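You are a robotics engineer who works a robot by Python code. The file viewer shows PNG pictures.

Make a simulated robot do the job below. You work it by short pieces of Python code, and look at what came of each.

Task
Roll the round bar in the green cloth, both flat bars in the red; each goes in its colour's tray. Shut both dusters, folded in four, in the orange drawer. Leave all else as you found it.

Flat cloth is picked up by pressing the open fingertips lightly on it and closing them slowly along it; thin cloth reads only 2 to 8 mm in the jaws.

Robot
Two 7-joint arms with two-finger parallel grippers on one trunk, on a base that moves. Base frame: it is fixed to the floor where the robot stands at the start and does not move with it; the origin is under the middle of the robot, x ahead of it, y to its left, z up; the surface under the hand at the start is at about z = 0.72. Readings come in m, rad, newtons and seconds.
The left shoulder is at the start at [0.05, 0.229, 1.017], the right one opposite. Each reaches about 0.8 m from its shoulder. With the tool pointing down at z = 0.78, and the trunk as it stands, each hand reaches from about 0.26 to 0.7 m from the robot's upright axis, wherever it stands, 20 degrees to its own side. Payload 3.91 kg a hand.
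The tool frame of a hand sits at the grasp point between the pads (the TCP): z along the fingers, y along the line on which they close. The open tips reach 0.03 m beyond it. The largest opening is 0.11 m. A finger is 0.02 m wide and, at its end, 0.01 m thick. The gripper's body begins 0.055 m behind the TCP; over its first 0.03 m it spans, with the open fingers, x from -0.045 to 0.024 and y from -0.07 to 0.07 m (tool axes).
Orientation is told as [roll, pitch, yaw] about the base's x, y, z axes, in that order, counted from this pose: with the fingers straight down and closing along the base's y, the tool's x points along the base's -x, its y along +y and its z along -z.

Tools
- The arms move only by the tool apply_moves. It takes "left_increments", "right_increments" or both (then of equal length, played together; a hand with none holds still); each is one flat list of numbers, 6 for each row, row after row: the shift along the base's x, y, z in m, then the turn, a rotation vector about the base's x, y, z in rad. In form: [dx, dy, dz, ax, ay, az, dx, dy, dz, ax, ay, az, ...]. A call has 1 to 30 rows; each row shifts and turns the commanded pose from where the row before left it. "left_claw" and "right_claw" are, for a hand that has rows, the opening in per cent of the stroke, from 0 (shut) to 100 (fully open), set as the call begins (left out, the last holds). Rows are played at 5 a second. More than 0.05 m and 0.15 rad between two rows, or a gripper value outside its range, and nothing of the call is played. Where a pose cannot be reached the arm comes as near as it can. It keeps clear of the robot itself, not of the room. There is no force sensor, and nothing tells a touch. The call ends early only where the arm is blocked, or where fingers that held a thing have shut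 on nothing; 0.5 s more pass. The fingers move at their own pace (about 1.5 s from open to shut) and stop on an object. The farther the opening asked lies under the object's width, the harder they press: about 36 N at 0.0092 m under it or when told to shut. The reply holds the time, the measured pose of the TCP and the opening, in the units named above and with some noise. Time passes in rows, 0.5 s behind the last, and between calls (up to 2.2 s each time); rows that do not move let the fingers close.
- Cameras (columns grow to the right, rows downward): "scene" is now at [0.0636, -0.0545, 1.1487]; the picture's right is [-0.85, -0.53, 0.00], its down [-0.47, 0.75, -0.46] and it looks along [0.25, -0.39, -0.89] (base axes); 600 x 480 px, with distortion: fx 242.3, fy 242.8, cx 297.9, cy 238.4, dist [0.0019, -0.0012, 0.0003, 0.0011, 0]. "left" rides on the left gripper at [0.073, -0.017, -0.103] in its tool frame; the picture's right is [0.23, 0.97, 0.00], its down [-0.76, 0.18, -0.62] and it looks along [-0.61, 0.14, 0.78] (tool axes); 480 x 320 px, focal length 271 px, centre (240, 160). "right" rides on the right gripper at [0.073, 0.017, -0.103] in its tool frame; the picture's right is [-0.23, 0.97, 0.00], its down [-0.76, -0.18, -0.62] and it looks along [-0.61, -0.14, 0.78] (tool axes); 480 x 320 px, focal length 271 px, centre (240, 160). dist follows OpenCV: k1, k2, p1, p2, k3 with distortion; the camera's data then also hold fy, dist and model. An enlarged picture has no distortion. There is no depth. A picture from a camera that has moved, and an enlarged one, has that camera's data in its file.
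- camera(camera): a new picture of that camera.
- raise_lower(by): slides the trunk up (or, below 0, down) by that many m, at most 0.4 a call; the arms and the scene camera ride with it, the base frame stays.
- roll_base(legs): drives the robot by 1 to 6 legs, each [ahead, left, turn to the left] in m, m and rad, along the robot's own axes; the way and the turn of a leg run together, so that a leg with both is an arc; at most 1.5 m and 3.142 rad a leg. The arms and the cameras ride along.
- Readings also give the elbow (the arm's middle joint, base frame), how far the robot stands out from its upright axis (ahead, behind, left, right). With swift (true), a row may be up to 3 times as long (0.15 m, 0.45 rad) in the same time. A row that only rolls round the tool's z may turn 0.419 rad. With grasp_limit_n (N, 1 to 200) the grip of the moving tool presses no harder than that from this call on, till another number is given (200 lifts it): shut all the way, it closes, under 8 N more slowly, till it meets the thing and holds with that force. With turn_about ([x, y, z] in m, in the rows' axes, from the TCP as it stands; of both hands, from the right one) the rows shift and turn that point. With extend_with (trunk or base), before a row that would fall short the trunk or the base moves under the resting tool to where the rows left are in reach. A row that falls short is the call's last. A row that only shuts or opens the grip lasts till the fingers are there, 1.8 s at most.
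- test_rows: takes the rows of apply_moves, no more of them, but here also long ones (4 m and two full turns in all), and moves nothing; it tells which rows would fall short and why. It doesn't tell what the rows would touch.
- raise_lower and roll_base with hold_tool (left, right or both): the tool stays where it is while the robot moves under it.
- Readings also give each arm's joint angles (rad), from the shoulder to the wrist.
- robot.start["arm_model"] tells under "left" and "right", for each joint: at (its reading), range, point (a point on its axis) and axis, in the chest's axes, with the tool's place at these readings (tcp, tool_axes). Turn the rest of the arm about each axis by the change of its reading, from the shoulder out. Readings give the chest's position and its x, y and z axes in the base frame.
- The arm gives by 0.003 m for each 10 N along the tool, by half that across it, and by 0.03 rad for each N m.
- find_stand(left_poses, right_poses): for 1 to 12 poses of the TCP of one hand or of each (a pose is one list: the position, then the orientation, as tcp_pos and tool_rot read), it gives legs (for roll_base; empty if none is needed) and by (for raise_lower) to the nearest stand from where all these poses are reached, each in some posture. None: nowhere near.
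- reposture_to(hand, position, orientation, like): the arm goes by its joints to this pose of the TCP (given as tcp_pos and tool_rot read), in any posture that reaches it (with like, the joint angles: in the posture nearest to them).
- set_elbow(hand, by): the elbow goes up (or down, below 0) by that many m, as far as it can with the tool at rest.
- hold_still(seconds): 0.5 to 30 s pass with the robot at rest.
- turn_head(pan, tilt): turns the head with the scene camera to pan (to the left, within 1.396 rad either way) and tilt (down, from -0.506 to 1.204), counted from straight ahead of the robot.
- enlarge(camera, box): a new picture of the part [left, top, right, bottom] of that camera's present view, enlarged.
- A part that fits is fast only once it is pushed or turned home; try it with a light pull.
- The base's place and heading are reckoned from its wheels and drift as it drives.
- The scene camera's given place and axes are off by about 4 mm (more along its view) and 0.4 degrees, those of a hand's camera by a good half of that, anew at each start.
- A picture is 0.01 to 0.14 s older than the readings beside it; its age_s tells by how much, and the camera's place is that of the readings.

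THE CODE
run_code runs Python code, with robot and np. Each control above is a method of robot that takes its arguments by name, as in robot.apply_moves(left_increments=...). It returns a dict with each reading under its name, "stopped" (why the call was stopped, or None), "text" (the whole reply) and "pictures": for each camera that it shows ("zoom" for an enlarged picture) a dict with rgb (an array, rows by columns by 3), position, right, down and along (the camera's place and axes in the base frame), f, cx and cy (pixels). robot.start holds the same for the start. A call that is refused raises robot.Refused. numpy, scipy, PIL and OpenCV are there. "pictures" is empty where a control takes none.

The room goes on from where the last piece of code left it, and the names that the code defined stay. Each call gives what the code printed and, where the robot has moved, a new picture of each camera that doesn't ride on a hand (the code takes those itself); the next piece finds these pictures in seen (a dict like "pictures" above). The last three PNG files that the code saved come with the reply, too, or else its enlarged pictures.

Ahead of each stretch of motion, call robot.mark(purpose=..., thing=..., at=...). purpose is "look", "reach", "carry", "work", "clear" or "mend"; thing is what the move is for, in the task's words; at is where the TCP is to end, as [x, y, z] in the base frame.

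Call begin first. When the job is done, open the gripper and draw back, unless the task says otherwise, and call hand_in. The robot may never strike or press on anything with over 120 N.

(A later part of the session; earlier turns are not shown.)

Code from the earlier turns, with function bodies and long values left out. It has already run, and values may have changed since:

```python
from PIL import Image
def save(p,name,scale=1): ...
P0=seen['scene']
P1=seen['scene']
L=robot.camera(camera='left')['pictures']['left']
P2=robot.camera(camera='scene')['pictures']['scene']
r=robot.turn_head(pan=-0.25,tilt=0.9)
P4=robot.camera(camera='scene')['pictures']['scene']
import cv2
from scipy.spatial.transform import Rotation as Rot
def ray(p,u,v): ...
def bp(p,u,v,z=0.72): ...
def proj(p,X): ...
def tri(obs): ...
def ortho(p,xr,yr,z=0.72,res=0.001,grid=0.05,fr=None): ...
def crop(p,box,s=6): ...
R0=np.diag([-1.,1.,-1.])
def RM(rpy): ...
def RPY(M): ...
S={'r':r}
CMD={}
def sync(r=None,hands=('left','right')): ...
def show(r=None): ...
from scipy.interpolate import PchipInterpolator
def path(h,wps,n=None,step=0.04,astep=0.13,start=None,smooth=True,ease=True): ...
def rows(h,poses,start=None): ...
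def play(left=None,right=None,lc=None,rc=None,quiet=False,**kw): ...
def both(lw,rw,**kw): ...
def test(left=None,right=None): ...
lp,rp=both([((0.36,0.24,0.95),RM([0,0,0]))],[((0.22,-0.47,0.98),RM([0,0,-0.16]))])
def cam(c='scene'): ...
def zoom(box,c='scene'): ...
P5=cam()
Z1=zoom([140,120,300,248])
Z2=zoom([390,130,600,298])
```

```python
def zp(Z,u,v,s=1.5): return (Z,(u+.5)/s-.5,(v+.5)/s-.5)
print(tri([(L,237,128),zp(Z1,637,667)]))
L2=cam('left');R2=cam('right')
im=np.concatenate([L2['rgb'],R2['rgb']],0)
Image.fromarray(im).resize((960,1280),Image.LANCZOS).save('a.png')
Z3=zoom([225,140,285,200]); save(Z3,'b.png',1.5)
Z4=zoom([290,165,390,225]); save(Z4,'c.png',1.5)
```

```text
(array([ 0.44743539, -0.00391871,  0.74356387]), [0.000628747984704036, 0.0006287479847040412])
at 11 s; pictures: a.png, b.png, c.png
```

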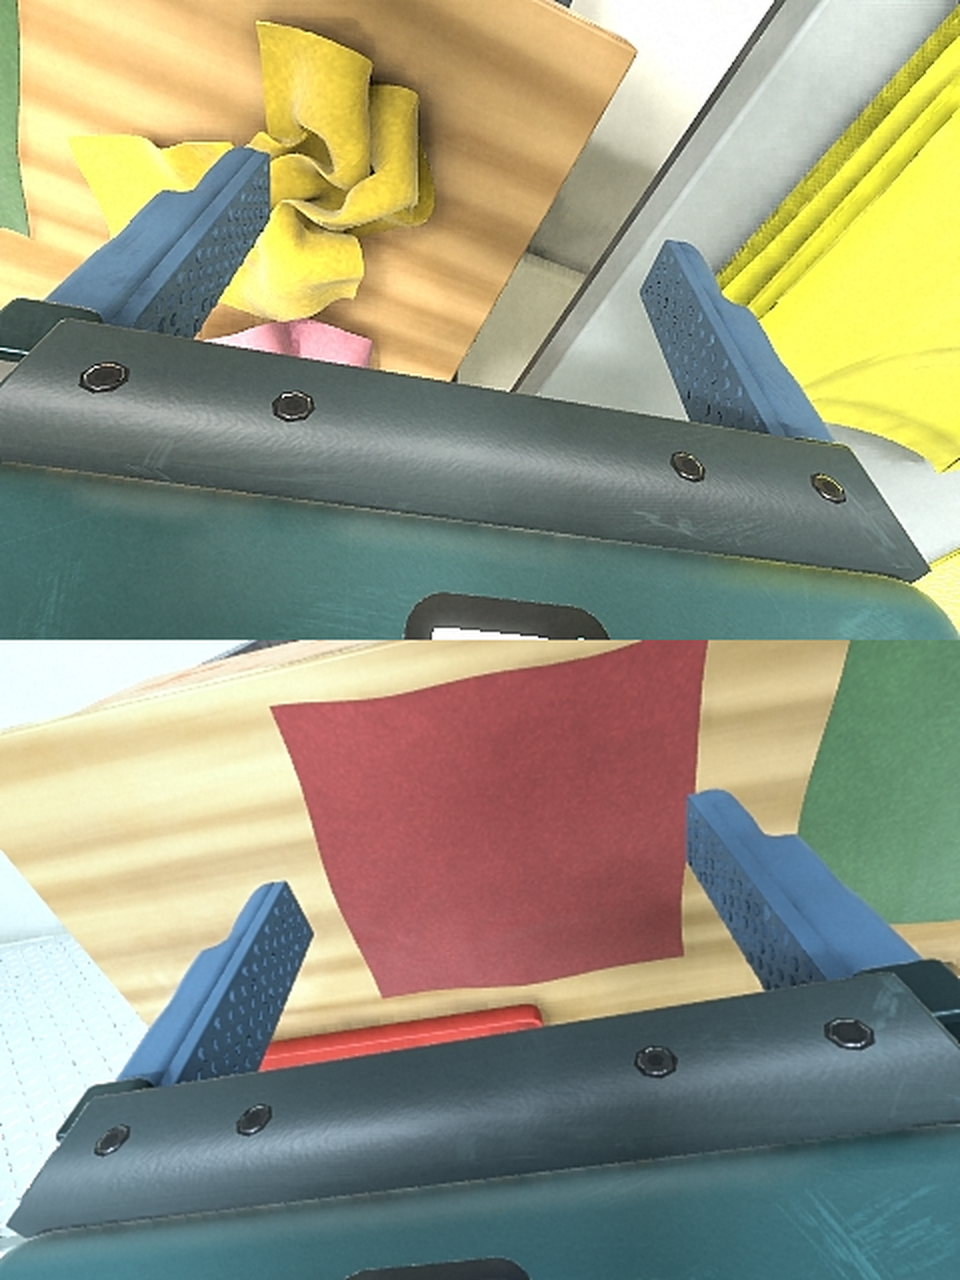

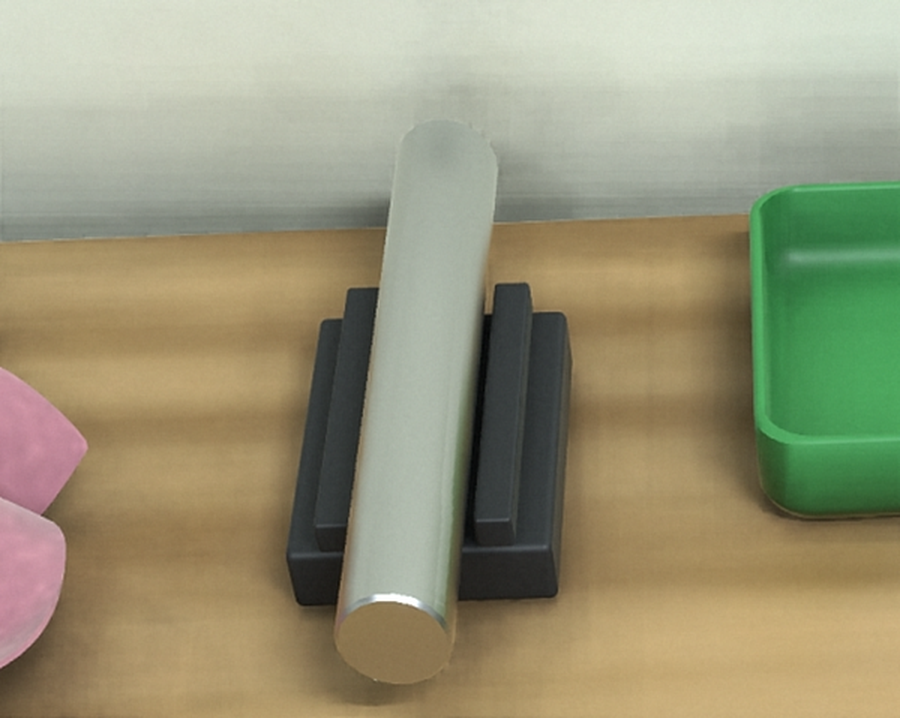

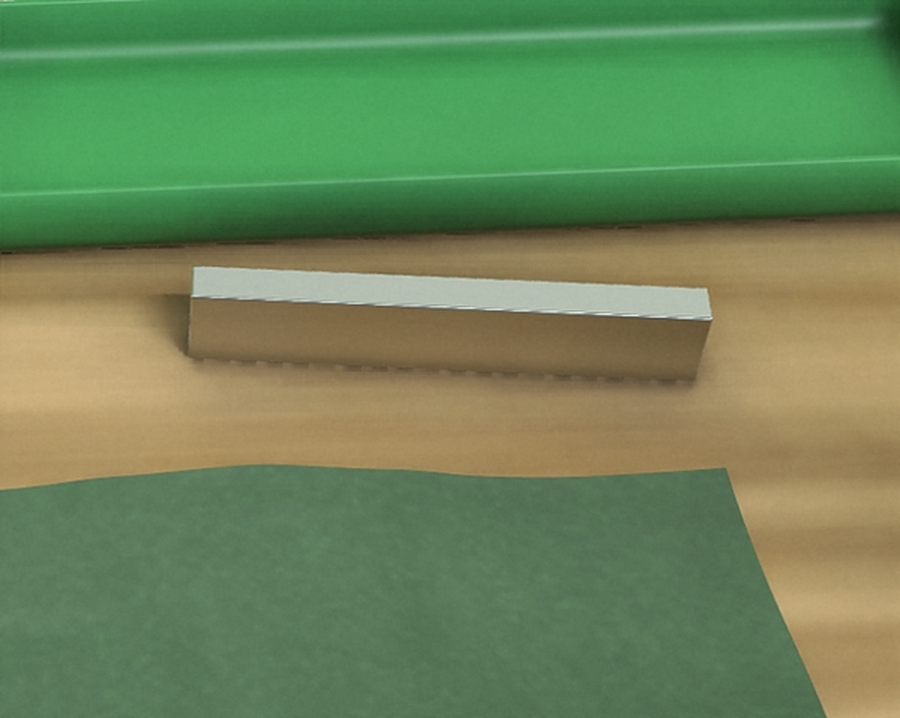

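```python
def hp(p,u,v,row=0): return (p,(u+.5)/2-.5,(v-640*row+.5)/2-.5)
print('red FL',tri([hp(R2,683,956,1),zp(Z2,50,319)]))
print('red FR',tri([hp(R2,383,997,1),zp(Z2,486,304)]))
print('tab NL',tri([hp(L2,636,52),(P5,81,331),(P0,134,315)]))
print('green FL',tri([hp(L2,28,236),zp(Z1,706,507)]))
print('yellow',tri([hp(L2,69,137),zp(Z1,637,667),(L,237,128)]))
for z in (0.72,):
  print('flat1 bottom',bp(*zp(Z4,189,357),z),bp(*zp(Z4,695,381),z))
  for hh in (0.02,0.024,0.028):
    print(hh,[bp(*zp(Z4,*uv),z+hh).round(4) for uv in [(191,296),(712,320),(194,266),(708,288)]])
  print('flat2 bottom',bp(*zp(Z1,143,292),z),bp(*zp(Z1,432,278),z))
  for hh in (0.02,0.024,0.028):
    print(hh,[bp(*zp(Z1,*uv),z+hh).round(4) for uv in [(124,257),(421,242),(130,241),(420,228)]])
  print('block',bp(*zp(Z3,299,604),z),bp(*zp(Z3,556,595),z))
  for hh in (0.012,0.016,0.02):
    print(hh,[bp(*zp(Z3,*uv),z+hh).round(4) for uv in [(288,552),(553,545),(322,320),(565,313)]])
  for hh in (0.025,0.03,0.035):
    print('bar',hh,[bp(*zp(Z3,*uv),z+hh).round(4) for uv in [(335,641),(453,641),(397,162),(498,162)]])
```

```text
red FL (array([ 0.47912589, -0.38904631,  0.72449391]), [0.0013241299954146269, 0.0013241299954146488])
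red FR (array([ 0.41903104, -0.64240787,  0.7314933 ]), [0.002400854981645626, 0.0024008549816455275])
tab NL (array([0.33732152, 0.32657724, 0.71671593]), [0.0009800222464214326, 0.0017096580426254704, 0.0013177454989571717])
green FL (array([ 0.55196699, -0.04621072,  0.71529445]), [0.0029478037161957647, 0.0029478037161953844])
yellow (array([ 0.46654591, -0.00104554,  0.71546085]), [0.001524736151643984, 0.0037207844136445565, 0.0022773412678724118])
flat1 bottom [ 0.57947417 -0.17614986  0.72      ] [ 0.53220524 -0.31922861  0.72      ]
0.02 [array([ 0.5835, -0.177 ,  0.74  ]), array([ 0.5358, -0.3214,  0.74  ]), array([ 0.5964, -0.1817,  0.74  ]), array([ 0.5493, -0.3263,  0.74  ])]
0.024 [array([ 0.5789, -0.1755,  0.744 ]), array([ 0.5317, -0.3185,  0.744 ]), array([ 0.5917, -0.1802,  0.744 ]), array([ 0.5451, -0.3234,  0.744 ])]
0.028 [array([ 0.5744, -0.174 ,  0.748 ]), array([ 0.5276, -0.3156,  0.748 ]), array([ 0.587 , -0.1786,  0.748 ]), array([ 0.5409, -0.3204,  0.748 ])]
flat2 bottom [0.78249586 0.21556807 0.72      ] [0.75731332 0.06684385 0.72      ]
0.02 [array([0.7853, 0.217 , 0.74  ]), array([0.7608, 0.0672, 0.74  ]), array([0.7993, 0.2152, 0.74  ]), array([0.7738, 0.0672, 0.74  ])]
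0.024 [array([0.7788, 0.2147, 0.744 ]), array([0.7546, 0.0664, 0.744 ]), array([0.7927, 0.213 , 0.744 ]), array([0.7674, 0.0664, 0.744 ])]
0.028 [array([0.7724, 0.2125, 0.748 ]), array([0.7484, 0.0656, 0.748 ]), array([0.7861, 0.2108, 0.748 ]), array([0.7611, 0.0656, 0.748 ])]
block [0.64291983 0.00230137 0.72      ] [ 0.63147389 -0.05556303  0.72      ]
0.012 [array([0.6469, 0.0022, 0.732 ]), array([ 0.6344, -0.0567,  0.732 ]), array([ 0.7332, -0.0152,  0.732 ]), array([ 0.7213, -0.0738,  0.732 ])]
0.016 [array([0.6418, 0.002 , 0.736 ]), array([ 0.6295, -0.0563,  0.736 ]), array([ 0.7273, -0.0152,  0.736 ]), array([ 0.7155, -0.0733,  0.736 ])]
0.02 [array([0.6368, 0.0018, 0.74  ]), array([ 0.6246, -0.056 ,  0.74  ]), array([ 0.7214, -0.0153,  0.74  ]), array([ 0.7098, -0.0728,  0.74  ])]
bar 0.025 [array([ 0.5985, -0.0051,  0.745 ]), array([ 0.5922, -0.0296,  0.745 ]), array([ 0.7763, -0.0413,  0.745 ]), array([ 0.77  , -0.0661,  0.745 ])]
bar 0.03 [array([ 0.5925, -0.0052,  0.75  ]), array([ 0.5864, -0.0295,  0.75  ]), array([ 0.7682, -0.041 ,  0.75  ]), array([ 0.762 , -0.0655,  0.75  ])]
bar 0.035 [array([ 0.5866, -0.0054,  0.755 ]), array([ 0.5805, -0.0294,  0.755 ]), array([ 0.7601, -0.0407,  0.755 ]), array([ 0.754 , -0.0649,  0.755 ])]
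at 11 s; pictures: none, as the robot has not moved
```

```python
a=bp(*zp(Z1,122,238));b=bp(*zp(Z2,597,78));c=bp(P5,81,331)
print(a,b,c,np.arctan2(a[0]-b[0],a[1]-b[1]),np.linalg.norm(a-b))
TH=-np.arctan2(a[0]-b[0],a[1]-b[1])
EU=np.array([np.cos(TH),np.sin(TH),0]);EV=np.array([-np.sin(TH),np.cos(TH),0]);EZ=np.array([0,0,1.])
def W(u,v,z): return u*EU+v*EV+z*EZ
def T(p): p=np.asarray(p,float); return np.stack([p@EU,p@EV,p[...,2]],-1)
frT=lambda P: P[...,0:1]*EU+P[...,1:2]*EV+P[...,2:3]*EZ
print(T(a),T(b),T(c))
def dark(p,u,v,k=4):
    g=p['rgb'][v-k:v+k+1,u-k:u+k+1].astype(float).mean(2); w=np.clip(np.median(g)-g-15,0,None)
    yy,xx=np.mgrid[-k:k+1,-k:k+1]; return p,u+(w*xx).sum()/w.sum(),v+(w*yy).sum()/w.sum()
for o in ([dark(P0,246,76),dark(P1,16,124),dark(P2,503,160),dark(P5,151,41)],[dark(P0,289,78),dark(P1,82,116),dark(P2,567,174),dark(P5,202,40)]):
    X,e=tri(o); print(T(X),e)
Image.fromarray(ortho(P5,(0.2,0.85),(-0.85,0.45),res=0.00125,grid=0.05,fr=frT)).save('a.png')
Z5=zoom([100,80,260,208]); save(Z5,'b.png',1.5)
```

```text
[0.83632213 0.23082765 0.72      ] [ 0.62112207 -0.93376791  0.72      ] [0.33368578 0.32353117 0.72      ] 0.18272409457942398 1.1843115578936425
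[0.78045587 0.37895216 0.72      ] [ 0.78045587 -0.8053594   0.72      ] [0.26934217 0.37877884 0.72      ]
[0.85774283 0.30614039 0.99963675] [0.0004011781949527402, 0.0017487705878787218, 0.002021379497874141, 0.0006567904372547767]
[0.85561828 0.18429122 1.00009853] [0.0003345060867382186, 0.0010405725324738849, 0.0016397573533216163, 0.0009260934553976773]
at 11 s; pictures: a.png, b.png
```

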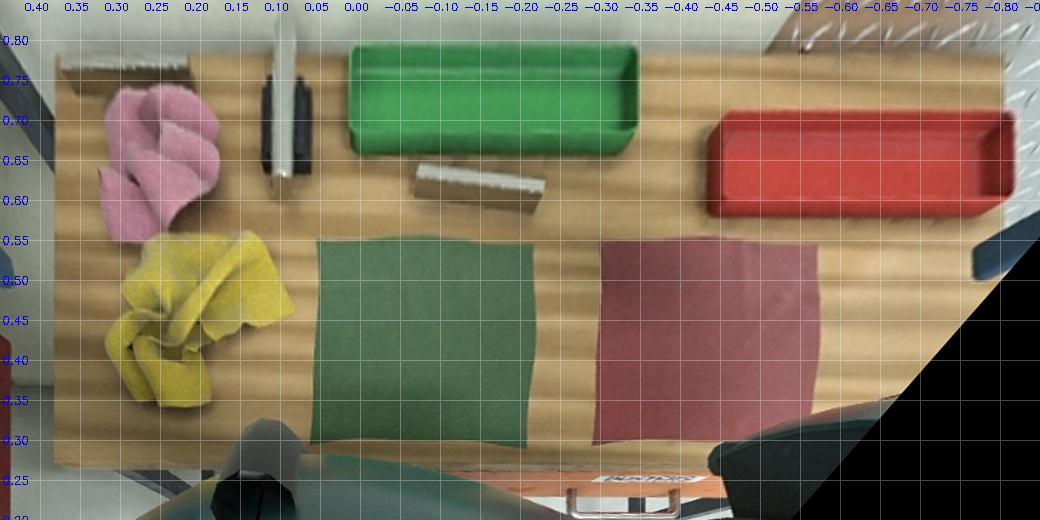

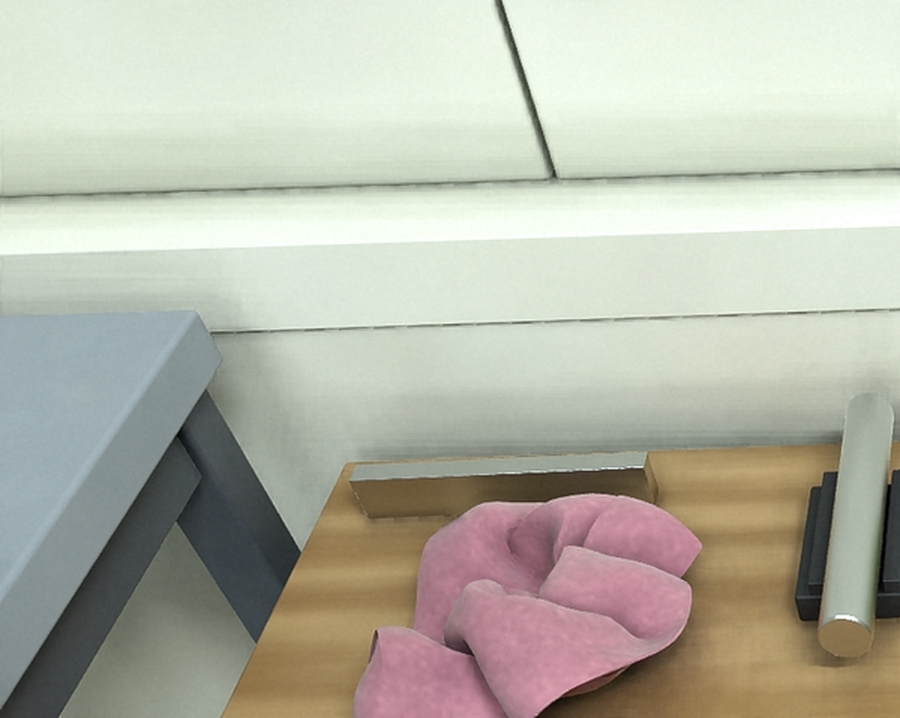

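```python
def onu(p,u,v,U):
    o,d=ray(p,u,v); return T(o+d*(U-o@EU)/(d@EU))
top=onu(*zp(Z5,553,180),0.856); print('ledge top back',top,'front',T(bp(*zp(Z5,553,236),top[2])))
def leg_to(x,y,h):
    x0,y0,h0=S['r']['robot x, y, heading']
    dx,dy=x-x0,y-y0; a=np.cos(h0)*dx+np.sin(h0)*dy; l=-np.sin(h0)*dx+np.cos(h0)*dy; t=h-h0
    if abs(t)<1e-4: return [float(a),float(l),float(t)]
    V=np.array([[np.sin(t),-(1-np.cos(t))],[1-np.cos(t),np.sin(t)]])/t
    a,l=np.linalg.solve(V,[a,l]); return [float(a),float(l),float(t)]
def drive(u,v,dh=0.0,**kw):
    p=W(u,v,0); lg=leg_to(p[0],p[1],TH+dh); print('leg',lg)
    r=robot.roll_base(legs=[lg],**kw); S['r']=r; sync(r); show(); return r
robot.mark(purpose="reach",thing="round bar",at=[0.681,-0.036,0.775])
r=drive(0.02,-0.075)
print(r['text'][:900])
r=robot.turn_head(pan=0.0,tilt=0.9); S['r']=r
P6=cam()
Image.fromarray(ortho(P6,(0.2,0.85),(-0.85,0.45),res=0.00125,grid=0.05,fr=frT)).save('a.png')
```

```text
ledge top back [0.856     0.2448971 0.8337605] front [0.79472281 0.23347142 0.8337605 ]
leg [0.015690537961692678, -0.07438611316750972, -0.185724094579424]
t 12.6 stopped None
left [0.4074 0.0944 0.9494] [ 0.     0.004 -0.184] w 0.1099 elb [0.313 0.366 1.05 ] err [0. 0. 0.] q [ 1.74  1.05 -1.33  2.12  1.86 -1.86  1.12]
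right [ 0.1383 -0.5771  0.9803] [ 0.002 -0.002 -0.348] w 0.1099 elb [-0.158 -0.528  1.151] err [0. 0. 0.] q [ 0.86  2.26 -0.65  2.12 -1.04  1.6  -2.9 ]
base [0.0079, -0.0724, -0.189] chest [0.0093, -0.0745, 1.0169]
t: 12.6
left_tcp_pos: [0.4074, 0.0944, 0.9494]
left_tool_rot: [0.0, 0.004, -0.184]
left_gripper_width: 0.1099
left_joint angles: [1.74, 1.052, -1.33, 2.117, 1.855, -1.855, 1.121]
left_elbow: [0.313, 0.3661, 1.0502]
right_tcp_pos: [0.1383, -0.5771, 0.9803]
right_tool_rot: [0.002, -0.002, -0.348]
right_gripper_width: 0.1099
right_joint angles: [0.855, 2.255, -0.653, 2.122, -1.04, 1.599, -2.899]
right_elbow: [-0.1579, -0.5281, 1.1509]
trunk travel left (down, up): [-0.237, 0.266]
robot x, y, heading: [0.0079, -0.0724, -0.189]
stands out: [0.4, 0.3, 0.55, 0.54]
chest position: [0.0093, -0.0745, 1.0169]
chest axes: [[0.9827, -0.1853, 0.0001], [0.1853, 0.9827, 0.0002], [-0.0001, -0.0001, 1.0]]
head pan, tilt: [-0.248, 0.901]
at 14 s; pictures: scene, a.png
```

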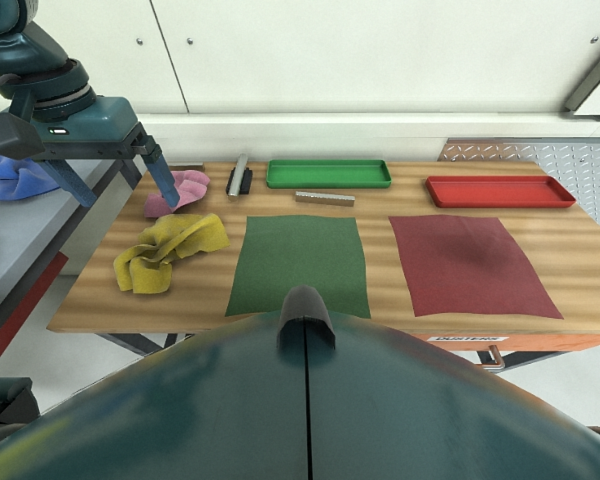

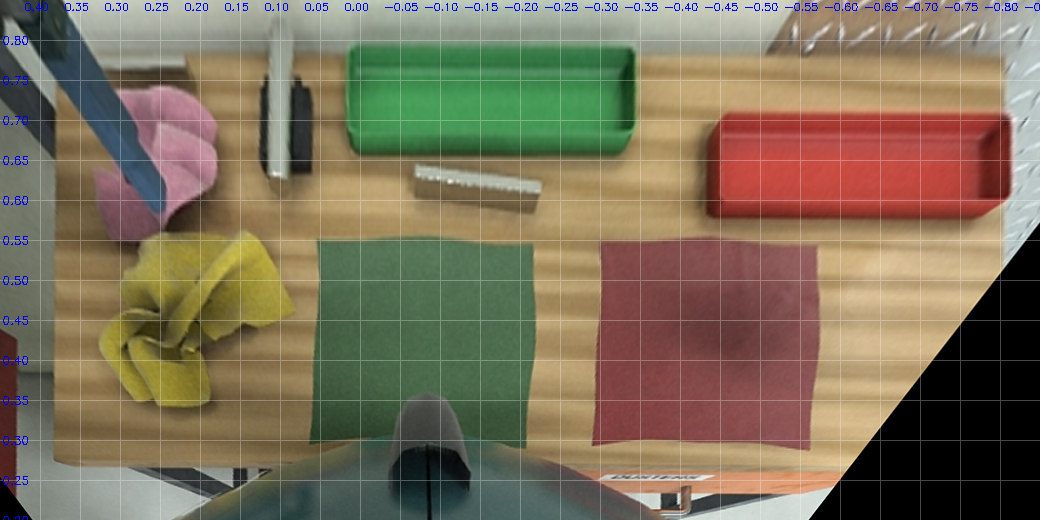

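```python
def OR(yaw=0,fwd=0,side=0):
    d=np.deg2rad
    return Rot.from_rotvec(EU*d(side)).as_matrix()@Rot.from_rotvec(-EV*d(fwd)).as_matrix()@Rot.from_rotvec(EZ*(TH+d(yaw))).as_matrix()@R0
def TIP(u,v,z,M): return (W(u,v,z)-0.03*M[:,2],M)
def tip(h,r=None):
    r=r or S['r']; M=RM(r[h+'_tool_rot']); return T(np.array(r[h+'_tcp_pos'])+0.03*M[:,2])
def ctip(h): return T(CMD[h][0]+0.03*CMD[h][1][:,2])
def pct(w): return 100*w/0.11
Z6=zoom([215,145,275,205]); save(Z6,'b.png',1.5)
Mb=OR(-1,10)
lp=path('left',[TIP(0.56,0.12,0.85,OR(-1,6)),TIP(0.668,0.089,0.79,Mb)])
print(test(lp+path('left',[TIP(0.678,0.089,0.744,Mb)],start=lp[-1])))
robot.mark(purpose="reach",thing="round bar",at=list(TIP(0.678,0.089,0.744,Mb)[0]))
play(lp,lc=pct(0.05))
L3=cam('left'); save(L3,'a.png',2)
P7=cam(); Z7=zoom([190,110,310,206]); save(Z7,'c.png',1.5)
```

```text
every row is in reach
t 16.1 stopped None
left [ 0.6675 -0.0332  0.8189] [ 0.003 -0.176 -0.201] w 0.0505 elb [0.41  0.172 1.003] err [-0.4 -0.3 -0.6] q [ 1.52  0.35 -1.5   0.96  1.4  -1.44  0.6 ]
right [ 0.1384 -0.5774  0.9802] [ 0.002 -0.002 -0.348] w 0.1099 elb [-0.158 -0.529  1.151] err [ 0.1 -0.3 -0.1] q [ 0.86  2.26 -0.65  2.12 -1.04  1.6  -2.9 ]
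base [0.0079, -0.0728, -0.189] chest [0.0095, -0.0748, 1.0167]
at 16 s; pictures: scene, b.png, a.png, c.png
```

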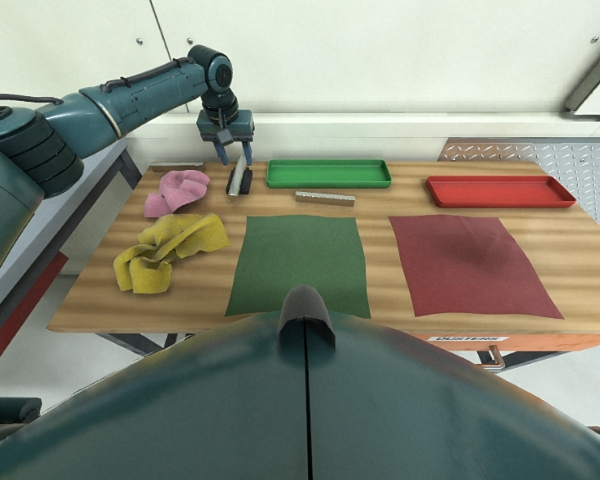

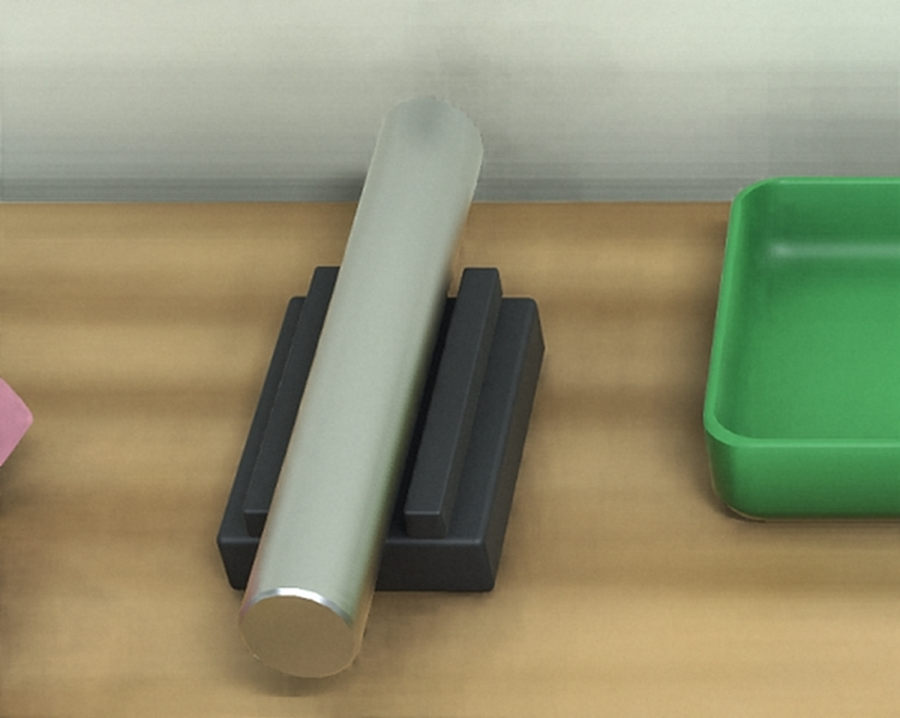

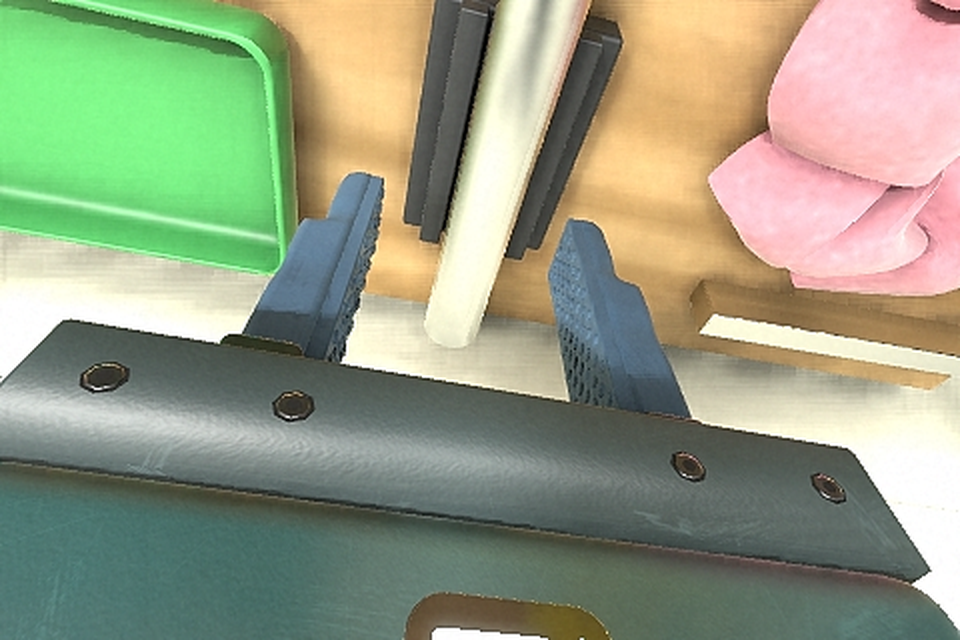

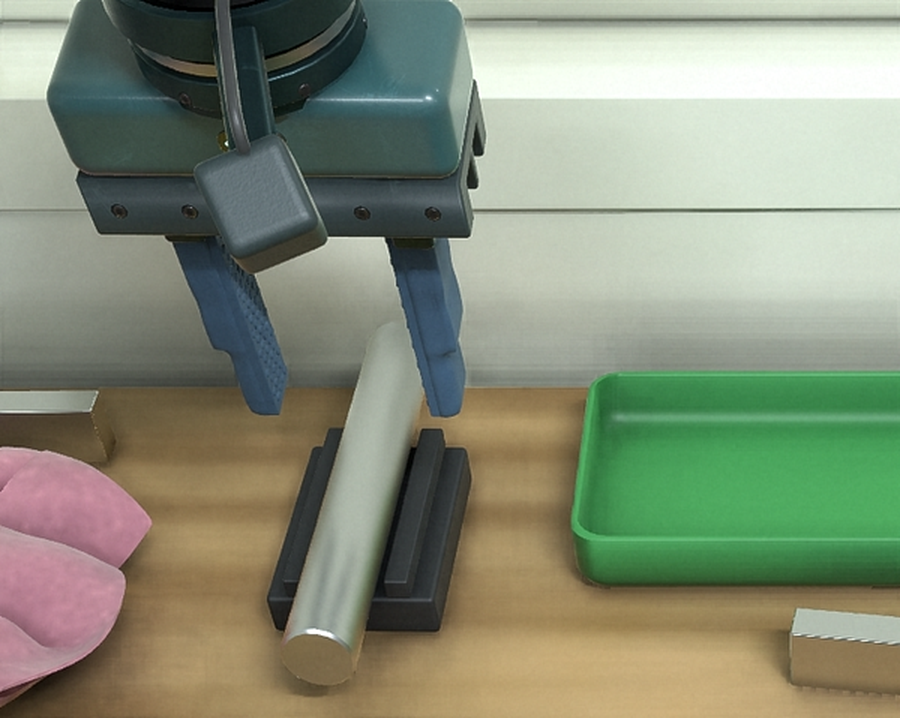

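```python
def tt(obs):
    X,e=tri(obs); return T(X).round(4),np.round(np.array(e)*1000,1)
print('right rail far outer top',tt([zp(Z6,498,268),hp(L3,419,240)]))
print('right rail far inner top',tt([zp(Z6,465,268),hp(L3,440,243)]))
print('left rail far outer top',tt([zp(Z6,315,267),hp(L3,522,259)]))
print('block far right top',tt([zp(Z6,536,299),hp(L3,403,222)]))
print('block near left top',tt([zp(Z6,218,541),hp(L3,622,36)]))
print('pink corner',tt([zp(Z7,152,521),hp(L3,707,178)]))
print('flat2 near right top',tt([zp(Z7,93,413),hp(L3,715,314)]))
print('flat2 near right bot',tt([zp(Z7,107,462),hp(L3,703,279)]))
for zc in (0.7475,):
    print([T(bp(*hp(L3,*uv),zc)).round(4) for uv in [(498,0),(588,0),(426,315),(478,328)]])
    print([T(bp(*zp(Z6,*uv),zc)).round(4) for uv in [(240,630),(362,636),(382,135),(484,142)]])
# fingertips as seen by the cameras
M=RM(S['r']['left_tool_rot']);p=np.array(S['r']['left_tcp_pos'])
for sy in(-1,1):
  for sx in(-1,1):
    X=p+M@np.array([0.01*sx,sy*0.02525,0.03]); print(sx,sy,(proj(L3,X)+.5)*2,(proj(Z7,X)+.5)*1.5)
```

```text
right rail far outer top (array([0.7215, 0.0694, 0.7389]), array([4.3, 4.3]))
right rail far inner top (array([0.7199, 0.0774, 0.7402]), array([4.7, 4.7]))
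left rail far outer top (array([0.7096, 0.1095, 0.7501]), array([3.6, 3.6]))
block far right top (array([0.7214, 0.0616, 0.7299]), array([4.4, 4.4]))
block near left top (array([0.628 , 0.1193, 0.7376]), array([2.2, 2.2]))
pink corner (array([0.6608, 0.1635, 0.7469]), array([1.1, 1.1]))
flat2 near right top (array([0.7122, 0.1935, 0.7568]), array([0.7, 0.7]))
flat2 near right bot (array([0.7163, 0.1969, 0.7317]), array([0.7, 0.7]))
[array([0.6233, 0.0832, 0.7475]), array([0.6181, 0.1065, 0.7475]), array([0.7525, 0.0811, 0.7475]), array([0.7554, 0.1051, 0.7475])]
[array([0.5879, 0.1028, 0.7475]), array([0.5859, 0.0769, 0.7475]), array([0.7691, 0.0993, 0.7475]), array([0.766 , 0.0735, 0.7475])]
-1 -1 [383.17572666 245.00222088] [412.26591247 386.6497125 ]
1 -1 [392.2107282  179.55304502] [405.4497392  429.32424338]
-1 1 [554.58224026 278.66377779] [267.3255051  385.20409391]
1 1 [577.28791796 219.17569414] [258.30547559 427.83735786]
at 16 s; pictures: none, as the robot has not moved
```

```python
Z8=zoom([220,140,260,172]); 
def overlay(p,pts,s=1.5,col=(255,0,0)):
    im=np.array(Image.fromarray(p['rgb']).resize((int(p['rgb'].shape[1]*s),int(p['rgb'].shape[0]*s)),Image.LANCZOS))
    for X in pts:
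        u,v=(proj(p,X)+.5)*s-.5; cv2.circle(im,(int(round(u)),int(round(v))),2,col,-1)
    return Image.fromarray(im)
def tips(h,r=None):
    r=r or S['r']; M=RM(r[h+'_tool_rot']);p=np.array(r[h+'_tcp_pos']);w=r[h+'_gripper_width']/2
    return [p+M@np.array([0.01*sx,sy*(w+o),0.03]) for sy in(-1,1) for sx in(-1,1) for o in (0,0.01)]
overlay(Z8,tips('left')).save('a.png')
ZL=zoom([150,60,330,180],'left'); overlay(ZL,tips('left'),2).save('b.png')
print(ZL['rgb'].shape,Z8['rgb'].shape)
```

```text
(320, 480, 3) (479, 600, 3)
at 16 s; pictures: a.png, b.png
```

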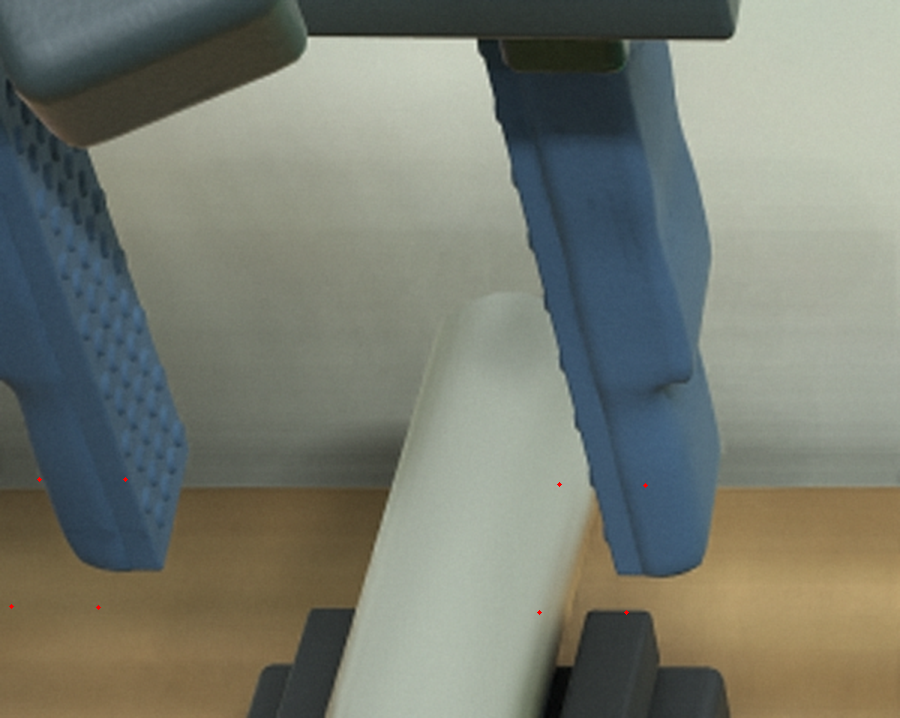

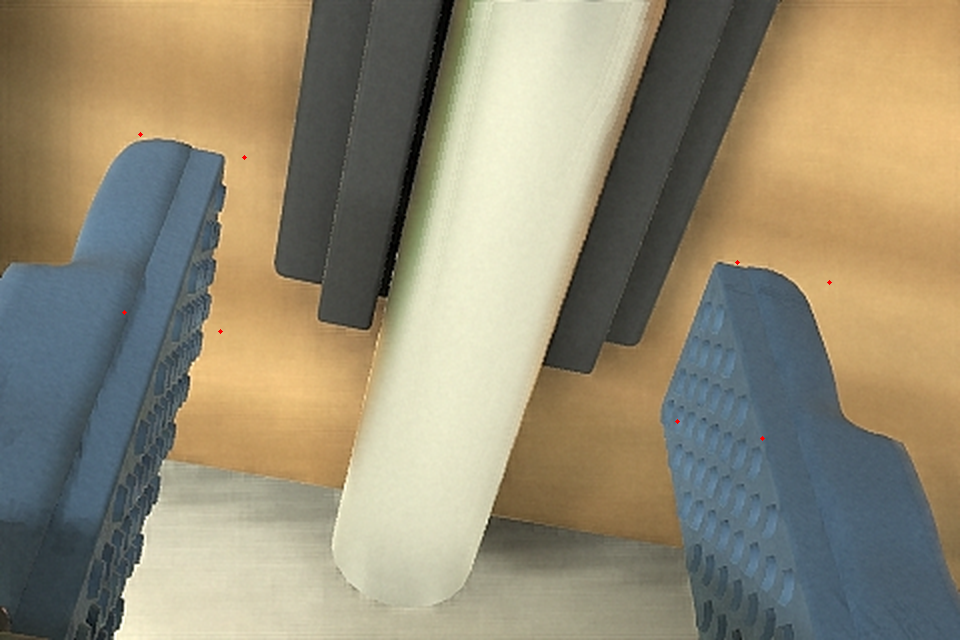

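```python
def shift(p,du,dv,f0):
    q=dict(p); k=p['f']/f0; q['cx']=p['cx']+du*k; q['cy']=p['cy']+dv*k; return q
cL=lambda p: shift(p,-3.5,-0.5,271)
cS=lambda p,d=(3.15,-1.55): shift(p,d[0],d[1],242.3)
Z6c,Z7c,L3c,ZLc=cS(Z6),cS(Z7),cL(L3),cL(ZL)
print('right rail far outer top',tt([zp(Z6c,498,268),hp(ZLc,318,322)]))
print('right rail far inner top',tt([zp(Z6c,465,268),hp(ZLc,369,330)]))
print('left rail far outer top',tt([zp(Z6c,315,267),hp(ZLc,593,374)]))
print('block far right top',tt([zp(Z6c,536,299),hp(ZLc,274,275)]))
print('block far left top',tt([zp(Z6c,291,297),hp(ZLc,638,347)]))
print('block near left top',tt([zp(Z6c,218,541),hp(L3c,622,36)]))
print('pink corner',tt([zp(Z7c,152,521),hp(L3c,707,178)]))
print('flat2 near right top',tt([zp(Z7c,93,413),hp(L3c,715,314)]))
print('flat2 near right bot',tt([zp(Z7c,107,462),hp(L3c,703,279)]))
for zc in (0.744,0.7475):
    print([T(bp(*hp(L3c,*uv),zc)).round(4) for uv in [(498,0),(588,0),(426,315),(478,328)]])
    print([T(bp(*zp(Z6c,*uv),zc)).round(4) for uv in [(240,630),(362,636),(382,135),(484,142)]])
```

```text
right rail far outer top (array([0.7197, 0.0755, 0.7378]), array([0.5, 0.5]))
right rail far inner top (array([0.7189, 0.0832, 0.7385]), array([0.6, 0.6]))
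left rail far outer top (array([0.7178, 0.1186, 0.74  ]), array([0.2, 0.2]))
block far right top (array([0.7194, 0.0676, 0.7291]), array([0.5, 0.5]))
block far left top (array([0.7181, 0.1263, 0.7312]), array([0.2, 0.2]))
block near left top (array([0.6297, 0.1265, 0.7307]), array([0.8, 0.8]))
pink corner (array([0.6674, 0.1748, 0.7355]), array([0.9, 0.9]))
flat2 near right top (array([0.7283, 0.2112, 0.7398]), array([0.1, 0.1]))
flat2 near right bot (array([0.7305, 0.2137, 0.7149]), array([0.4, 0.4]))
[array([0.6242, 0.0853, 0.744 ]), array([0.6189, 0.1091, 0.744 ]), array([0.7563, 0.0844, 0.744 ]), array([0.7593, 0.1091, 0.744 ])]
[array([0.586 , 0.1112, 0.744 ]), array([0.5841, 0.0852, 0.744 ]), array([0.7665, 0.1089, 0.744 ]), array([0.7634, 0.0831, 0.744 ])]
[array([0.6231, 0.0851, 0.7475]), array([0.6179, 0.1084, 0.7475]), array([0.7524, 0.0842, 0.7475]), array([0.7553, 0.1084, 0.7475])]
[array([0.5822, 0.1097, 0.7475]), array([0.5803, 0.0839, 0.7475]), array([0.7612, 0.1074, 0.7475]), array([0.758 , 0.0818, 0.7475])]
at 16 s; pictures: none, as the robot has not moved
```

```python
print('far end',tt([zp(Z6c,433,140),hp(ZLc,402,553)]))
Mb=OR(-0.5,6)
lp=path('left',[TIP(0.674,0.0968,0.77,Mb),TIP(0.675,0.0968,0.7402,Mb)],step=0.015)
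print(test(lp))
play(lp,lc=pct(0.04))
print(tip('left'))
ZL=zoom([150,60,330,180],'left'); save(ZL,'a.png',2)
Z8=zoom([215,145,275,205]); save(Z8,'b.png',1.5)
```

```text
far end (array([0.7632, 0.0964, 0.744 ]), array([0.9, 0.9]))
every row is in reach
t 17.3 stopped None
left [ 0.6783 -0.0273  0.7723] [ 0.002 -0.105 -0.192] w 0.0403 elb [0.409 0.142 0.981] err [ 0.  -0.4  2.3] q [ 1.45  0.25 -1.5   0.72  1.41 -1.42  0.47]
right [ 0.1378 -0.5774  0.9804] [ 0.002 -0.002 -0.348] w 0.1099 elb [-0.158 -0.529  1.151] err [-0.5 -0.3  0.1] q [ 0.86  2.26 -0.65  2.12 -1.04  1.6  -2.9 ]
base [0.0079, -0.0727, -0.189] chest [0.0089, -0.0747, 1.017]
[0.67511318 0.09643852 0.74246528]
at 17 s; pictures: scene, a.png, b.png
```

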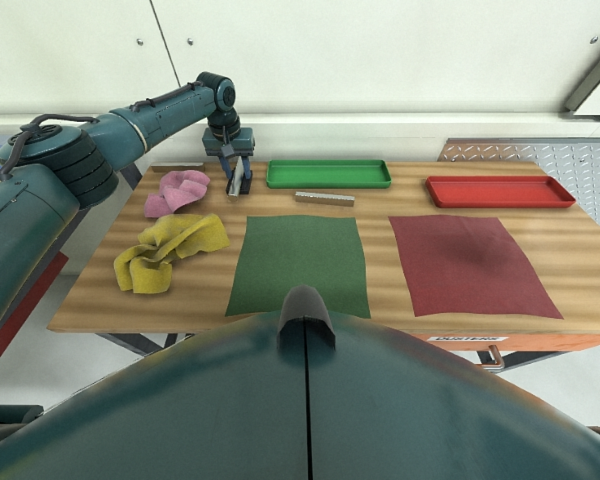

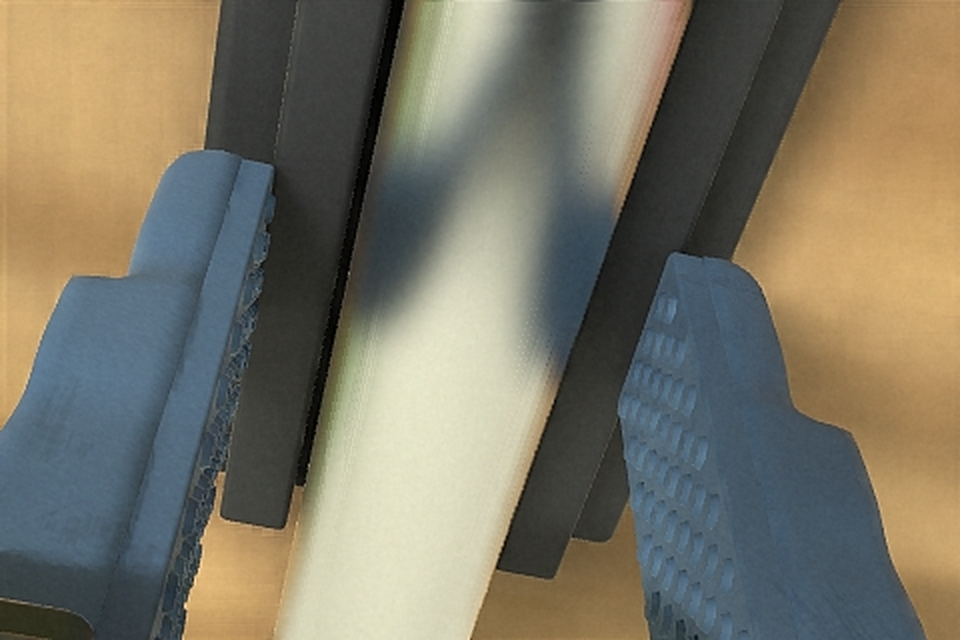

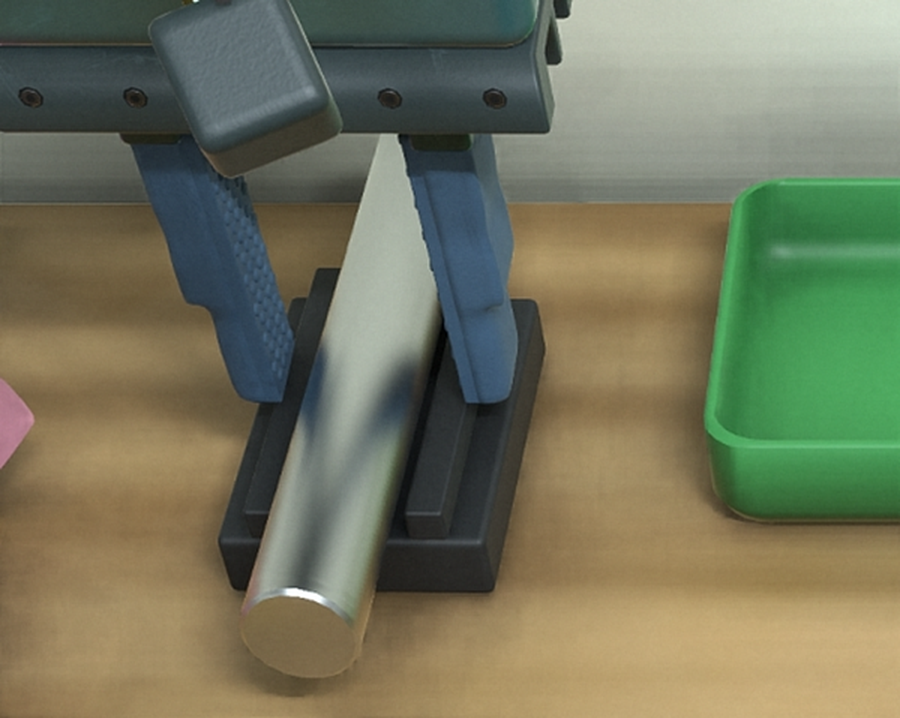

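```python
play([TIP(0.675,0.0968,0.7428,Mb)],lc=0,quiet=True)
show()
robot.mark(purpose="carry",thing="round bar",at=list(TIP(0.39,-0.07,0.728,OR(-90))[0]))
```

```text
t 17.9 stopped None
left [ 0.6787 -0.0267  0.7723] [ 0.004 -0.105 -0.192] w 0.0244 elb [0.41  0.143 0.981] err [ 0.4  0.2 -0.3] q [ 1.45  0.26 -1.5   0.73  1.41 -1.42  0.47]
right [ 0.1383 -0.5773  0.9803] [ 0.002 -0.002 -0.348] w 0.1099 elb [-0.158 -0.529  1.151] err [ 0.  -0.2  0. ] q [ 0.86  2.26 -0.65  2.12 -1.04  1.6  -2.9 ]
base [0.0079, -0.0727, -0.189] chest [0.0094, -0.0747, 1.0168]
at 18 s; pictures: scene
```

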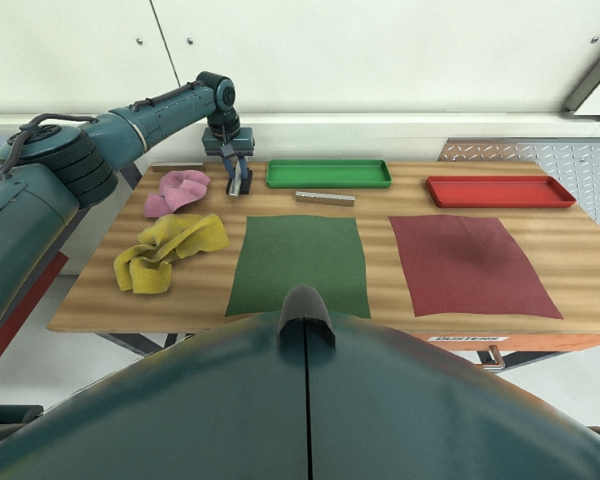

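```python
def RZ(d): return Rot.from_rotvec(EZ*np.deg2rad(d)).as_matrix()
Mp=RZ(-89.5)@Mb
lp=path('left',[TIP(0.672,0.0968,0.77,Mb),TIP(0.62,0.07,0.795,RZ(-12)@Mb),TIP(0.43,-0.06,0.785,RZ(-80)@Mb),TIP(0.39,-0.073,0.745,Mp)],step=0.03,astep=0.12)
print(len(lp),test(lp))
play(lp)
print(tip('left'))
P8=cam(); Z9=zoom([200,170,400,330]); save(Z9,'a.png',1.5)
L4=cam('left'); save(L4,'b.png',2)
```

```text
17 every row is in reach
t 21.8 stopped None
left [ 0.3707 -0.1398  0.7747] [ 0.    -0.103 -1.754] w 0.0244 elb [0.406 0.178 0.971] err [-0.1 -0.2 -0.1] q [ 1.42  0.37 -1.58  1.92  1.41 -1.45 -0.01]
right [ 0.1386 -0.5774  0.9802] [ 0.002  0.    -0.348] w 0.1099 elb [-0.158 -0.529  1.151] err [ 0.3 -0.3 -0.1] q [ 0.86  2.26 -0.65  2.12 -1.04  1.6  -2.9 ]
base [0.0079, -0.0728, -0.189] chest [0.0097, -0.0748, 1.0165]
[ 0.38993015 -0.07319768  0.74485899]
at 22 s; pictures: scene, a.png, b.png
```

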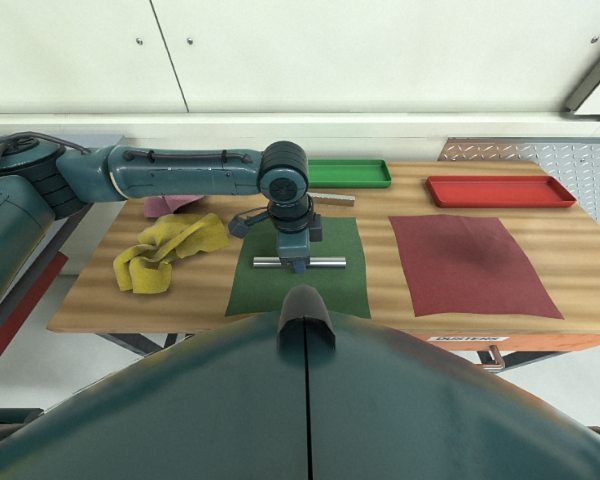

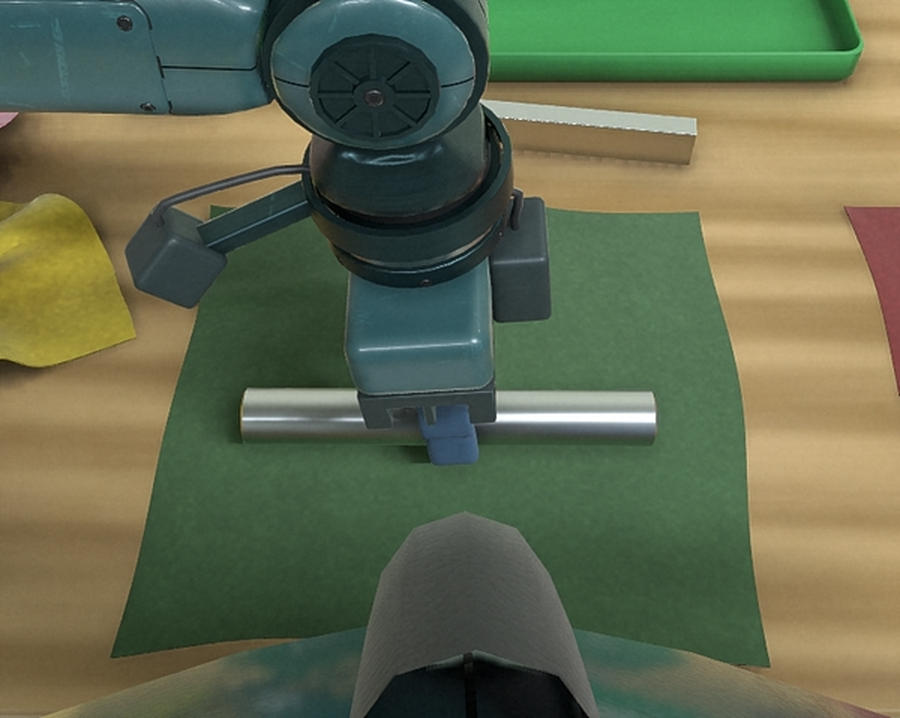

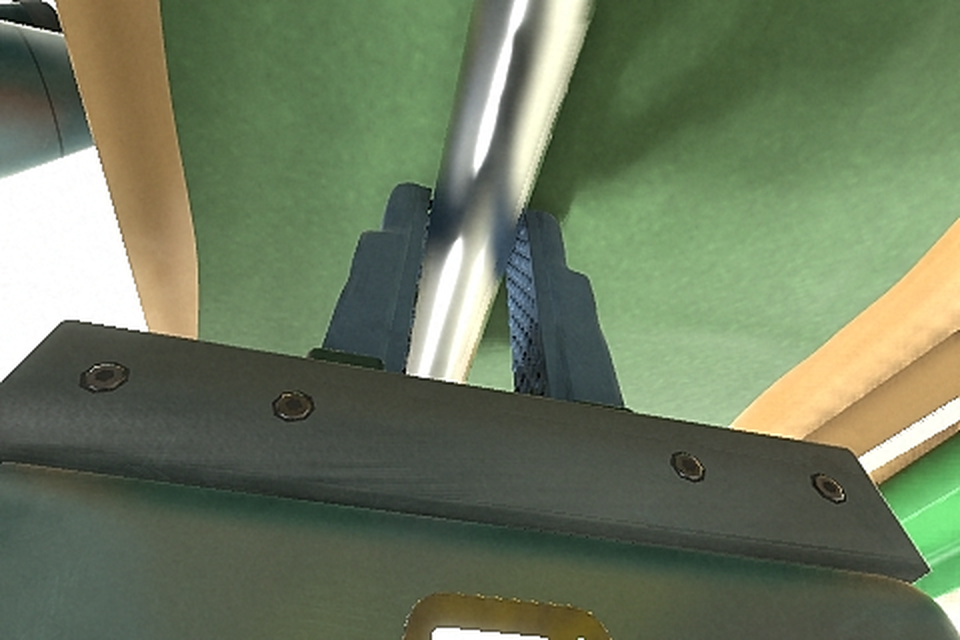

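```python
play(path('left',[TIP(0.39,-0.074,0.728,Mp)],n=3))
print(tip('left'))
Z9=zoom([240,230,360,300]); save(Z9,'a.png',1.5)
for zz in (0.5,0.55,0.6,0.65):
    print(zz,[T(bp(*hp(cL(L4),*uv),zz)).round(3) for uv in [(0,30),(55,45),(0,175),(85,148)]])
```

```text
t 22.9 stopped None
left [ 0.3707 -0.1406  0.7573] [ 0.    -0.101 -1.752] w 0.0244 elb [0.405 0.177 0.962] err [ 0.1 -0.1 -0.5] q [ 1.39  0.36 -1.61  1.91  1.38 -1.43 -0.01]
right [ 0.1386 -0.5774  0.9802] [ 0.002  0.    -0.348] w 0.1099 elb [-0.158 -0.529  1.151] err [ 0.3 -0.3 -0.1] q [ 0.86  2.26 -0.65  2.12 -1.04  1.6  -2.9 ]
base [0.0079, -0.0728, -0.189] chest [0.0097, -0.0748, 1.0165]
[ 0.3900816  -0.07392467  0.72745288]
0.5 [array([ 0.095, -0.162,  0.5  ]), array([ 0.127, -0.164,  0.5  ]), array([ 0.057, -0.277,  0.5  ]), array([ 0.128, -0.237,  0.5  ])]
0.55 [array([ 0.133, -0.139,  0.55 ]), array([ 0.161, -0.14 ,  0.55 ]), array([ 0.099, -0.238,  0.55 ]), array([ 0.161, -0.203,  0.55 ])]
0.6 [array([ 0.171, -0.115,  0.6  ]), array([ 0.194, -0.116,  0.6  ]), array([ 0.142, -0.199,  0.6  ]), array([ 0.194, -0.169,  0.6  ])]
0.65 [array([ 0.208, -0.091,  0.65 ]), array([ 0.227, -0.092,  0.65 ]), array([ 0.185, -0.159,  0.65 ]), array([ 0.227, -0.135,  0.65 ])]
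at 23 s; pictures: scene, a.png
```

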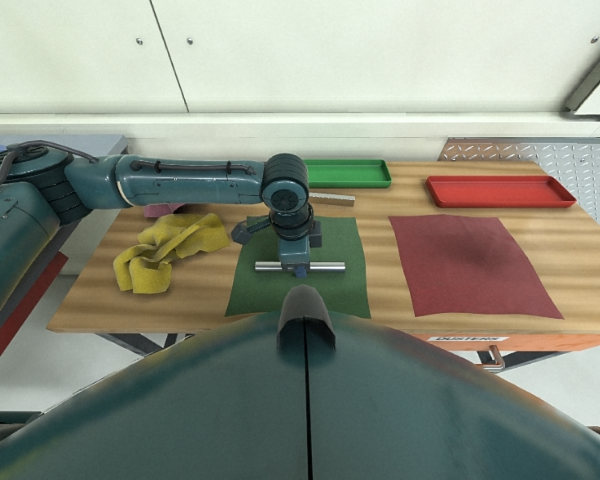

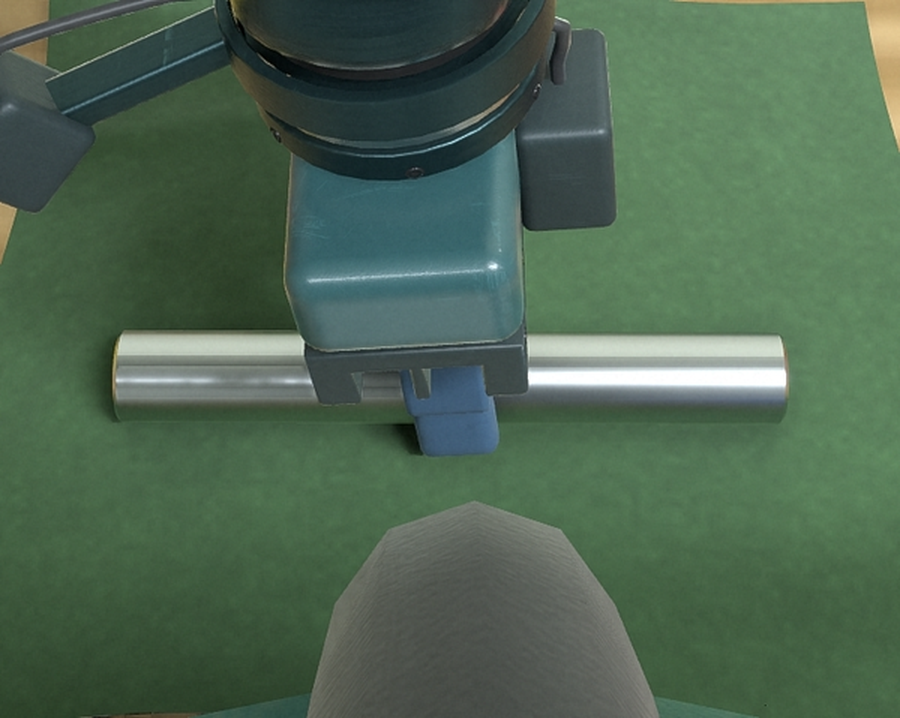

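```python
play([TIP(0.39,-0.074,0.7258,Mp)])
print(tip('left'))
```

```text
t 23.2 stopped None
left [ 0.3708 -0.1407  0.7561] [ 0.002 -0.103 -1.751] w 0.0244 elb [0.404 0.177 0.961] err [ 0.2 -0.2  0.5] q [ 1.39  0.36 -1.61  1.91  1.37 -1.43 -0.01]
right [ 0.1385 -0.5774  0.9802] [ 0.002  0.    -0.348] w 0.1099 elb [-0.158 -0.529  1.151] err [ 0.2 -0.3 -0.1] q [ 0.86  2.26 -0.65  2.12 -1.04  1.6  -2.9 ]
base [0.0079, -0.0728, -0.189] chest [0.0097, -0.0748, 1.0165]
[ 0.39026128 -0.07406435  0.72625905]
at 23 s; pictures: scene
```

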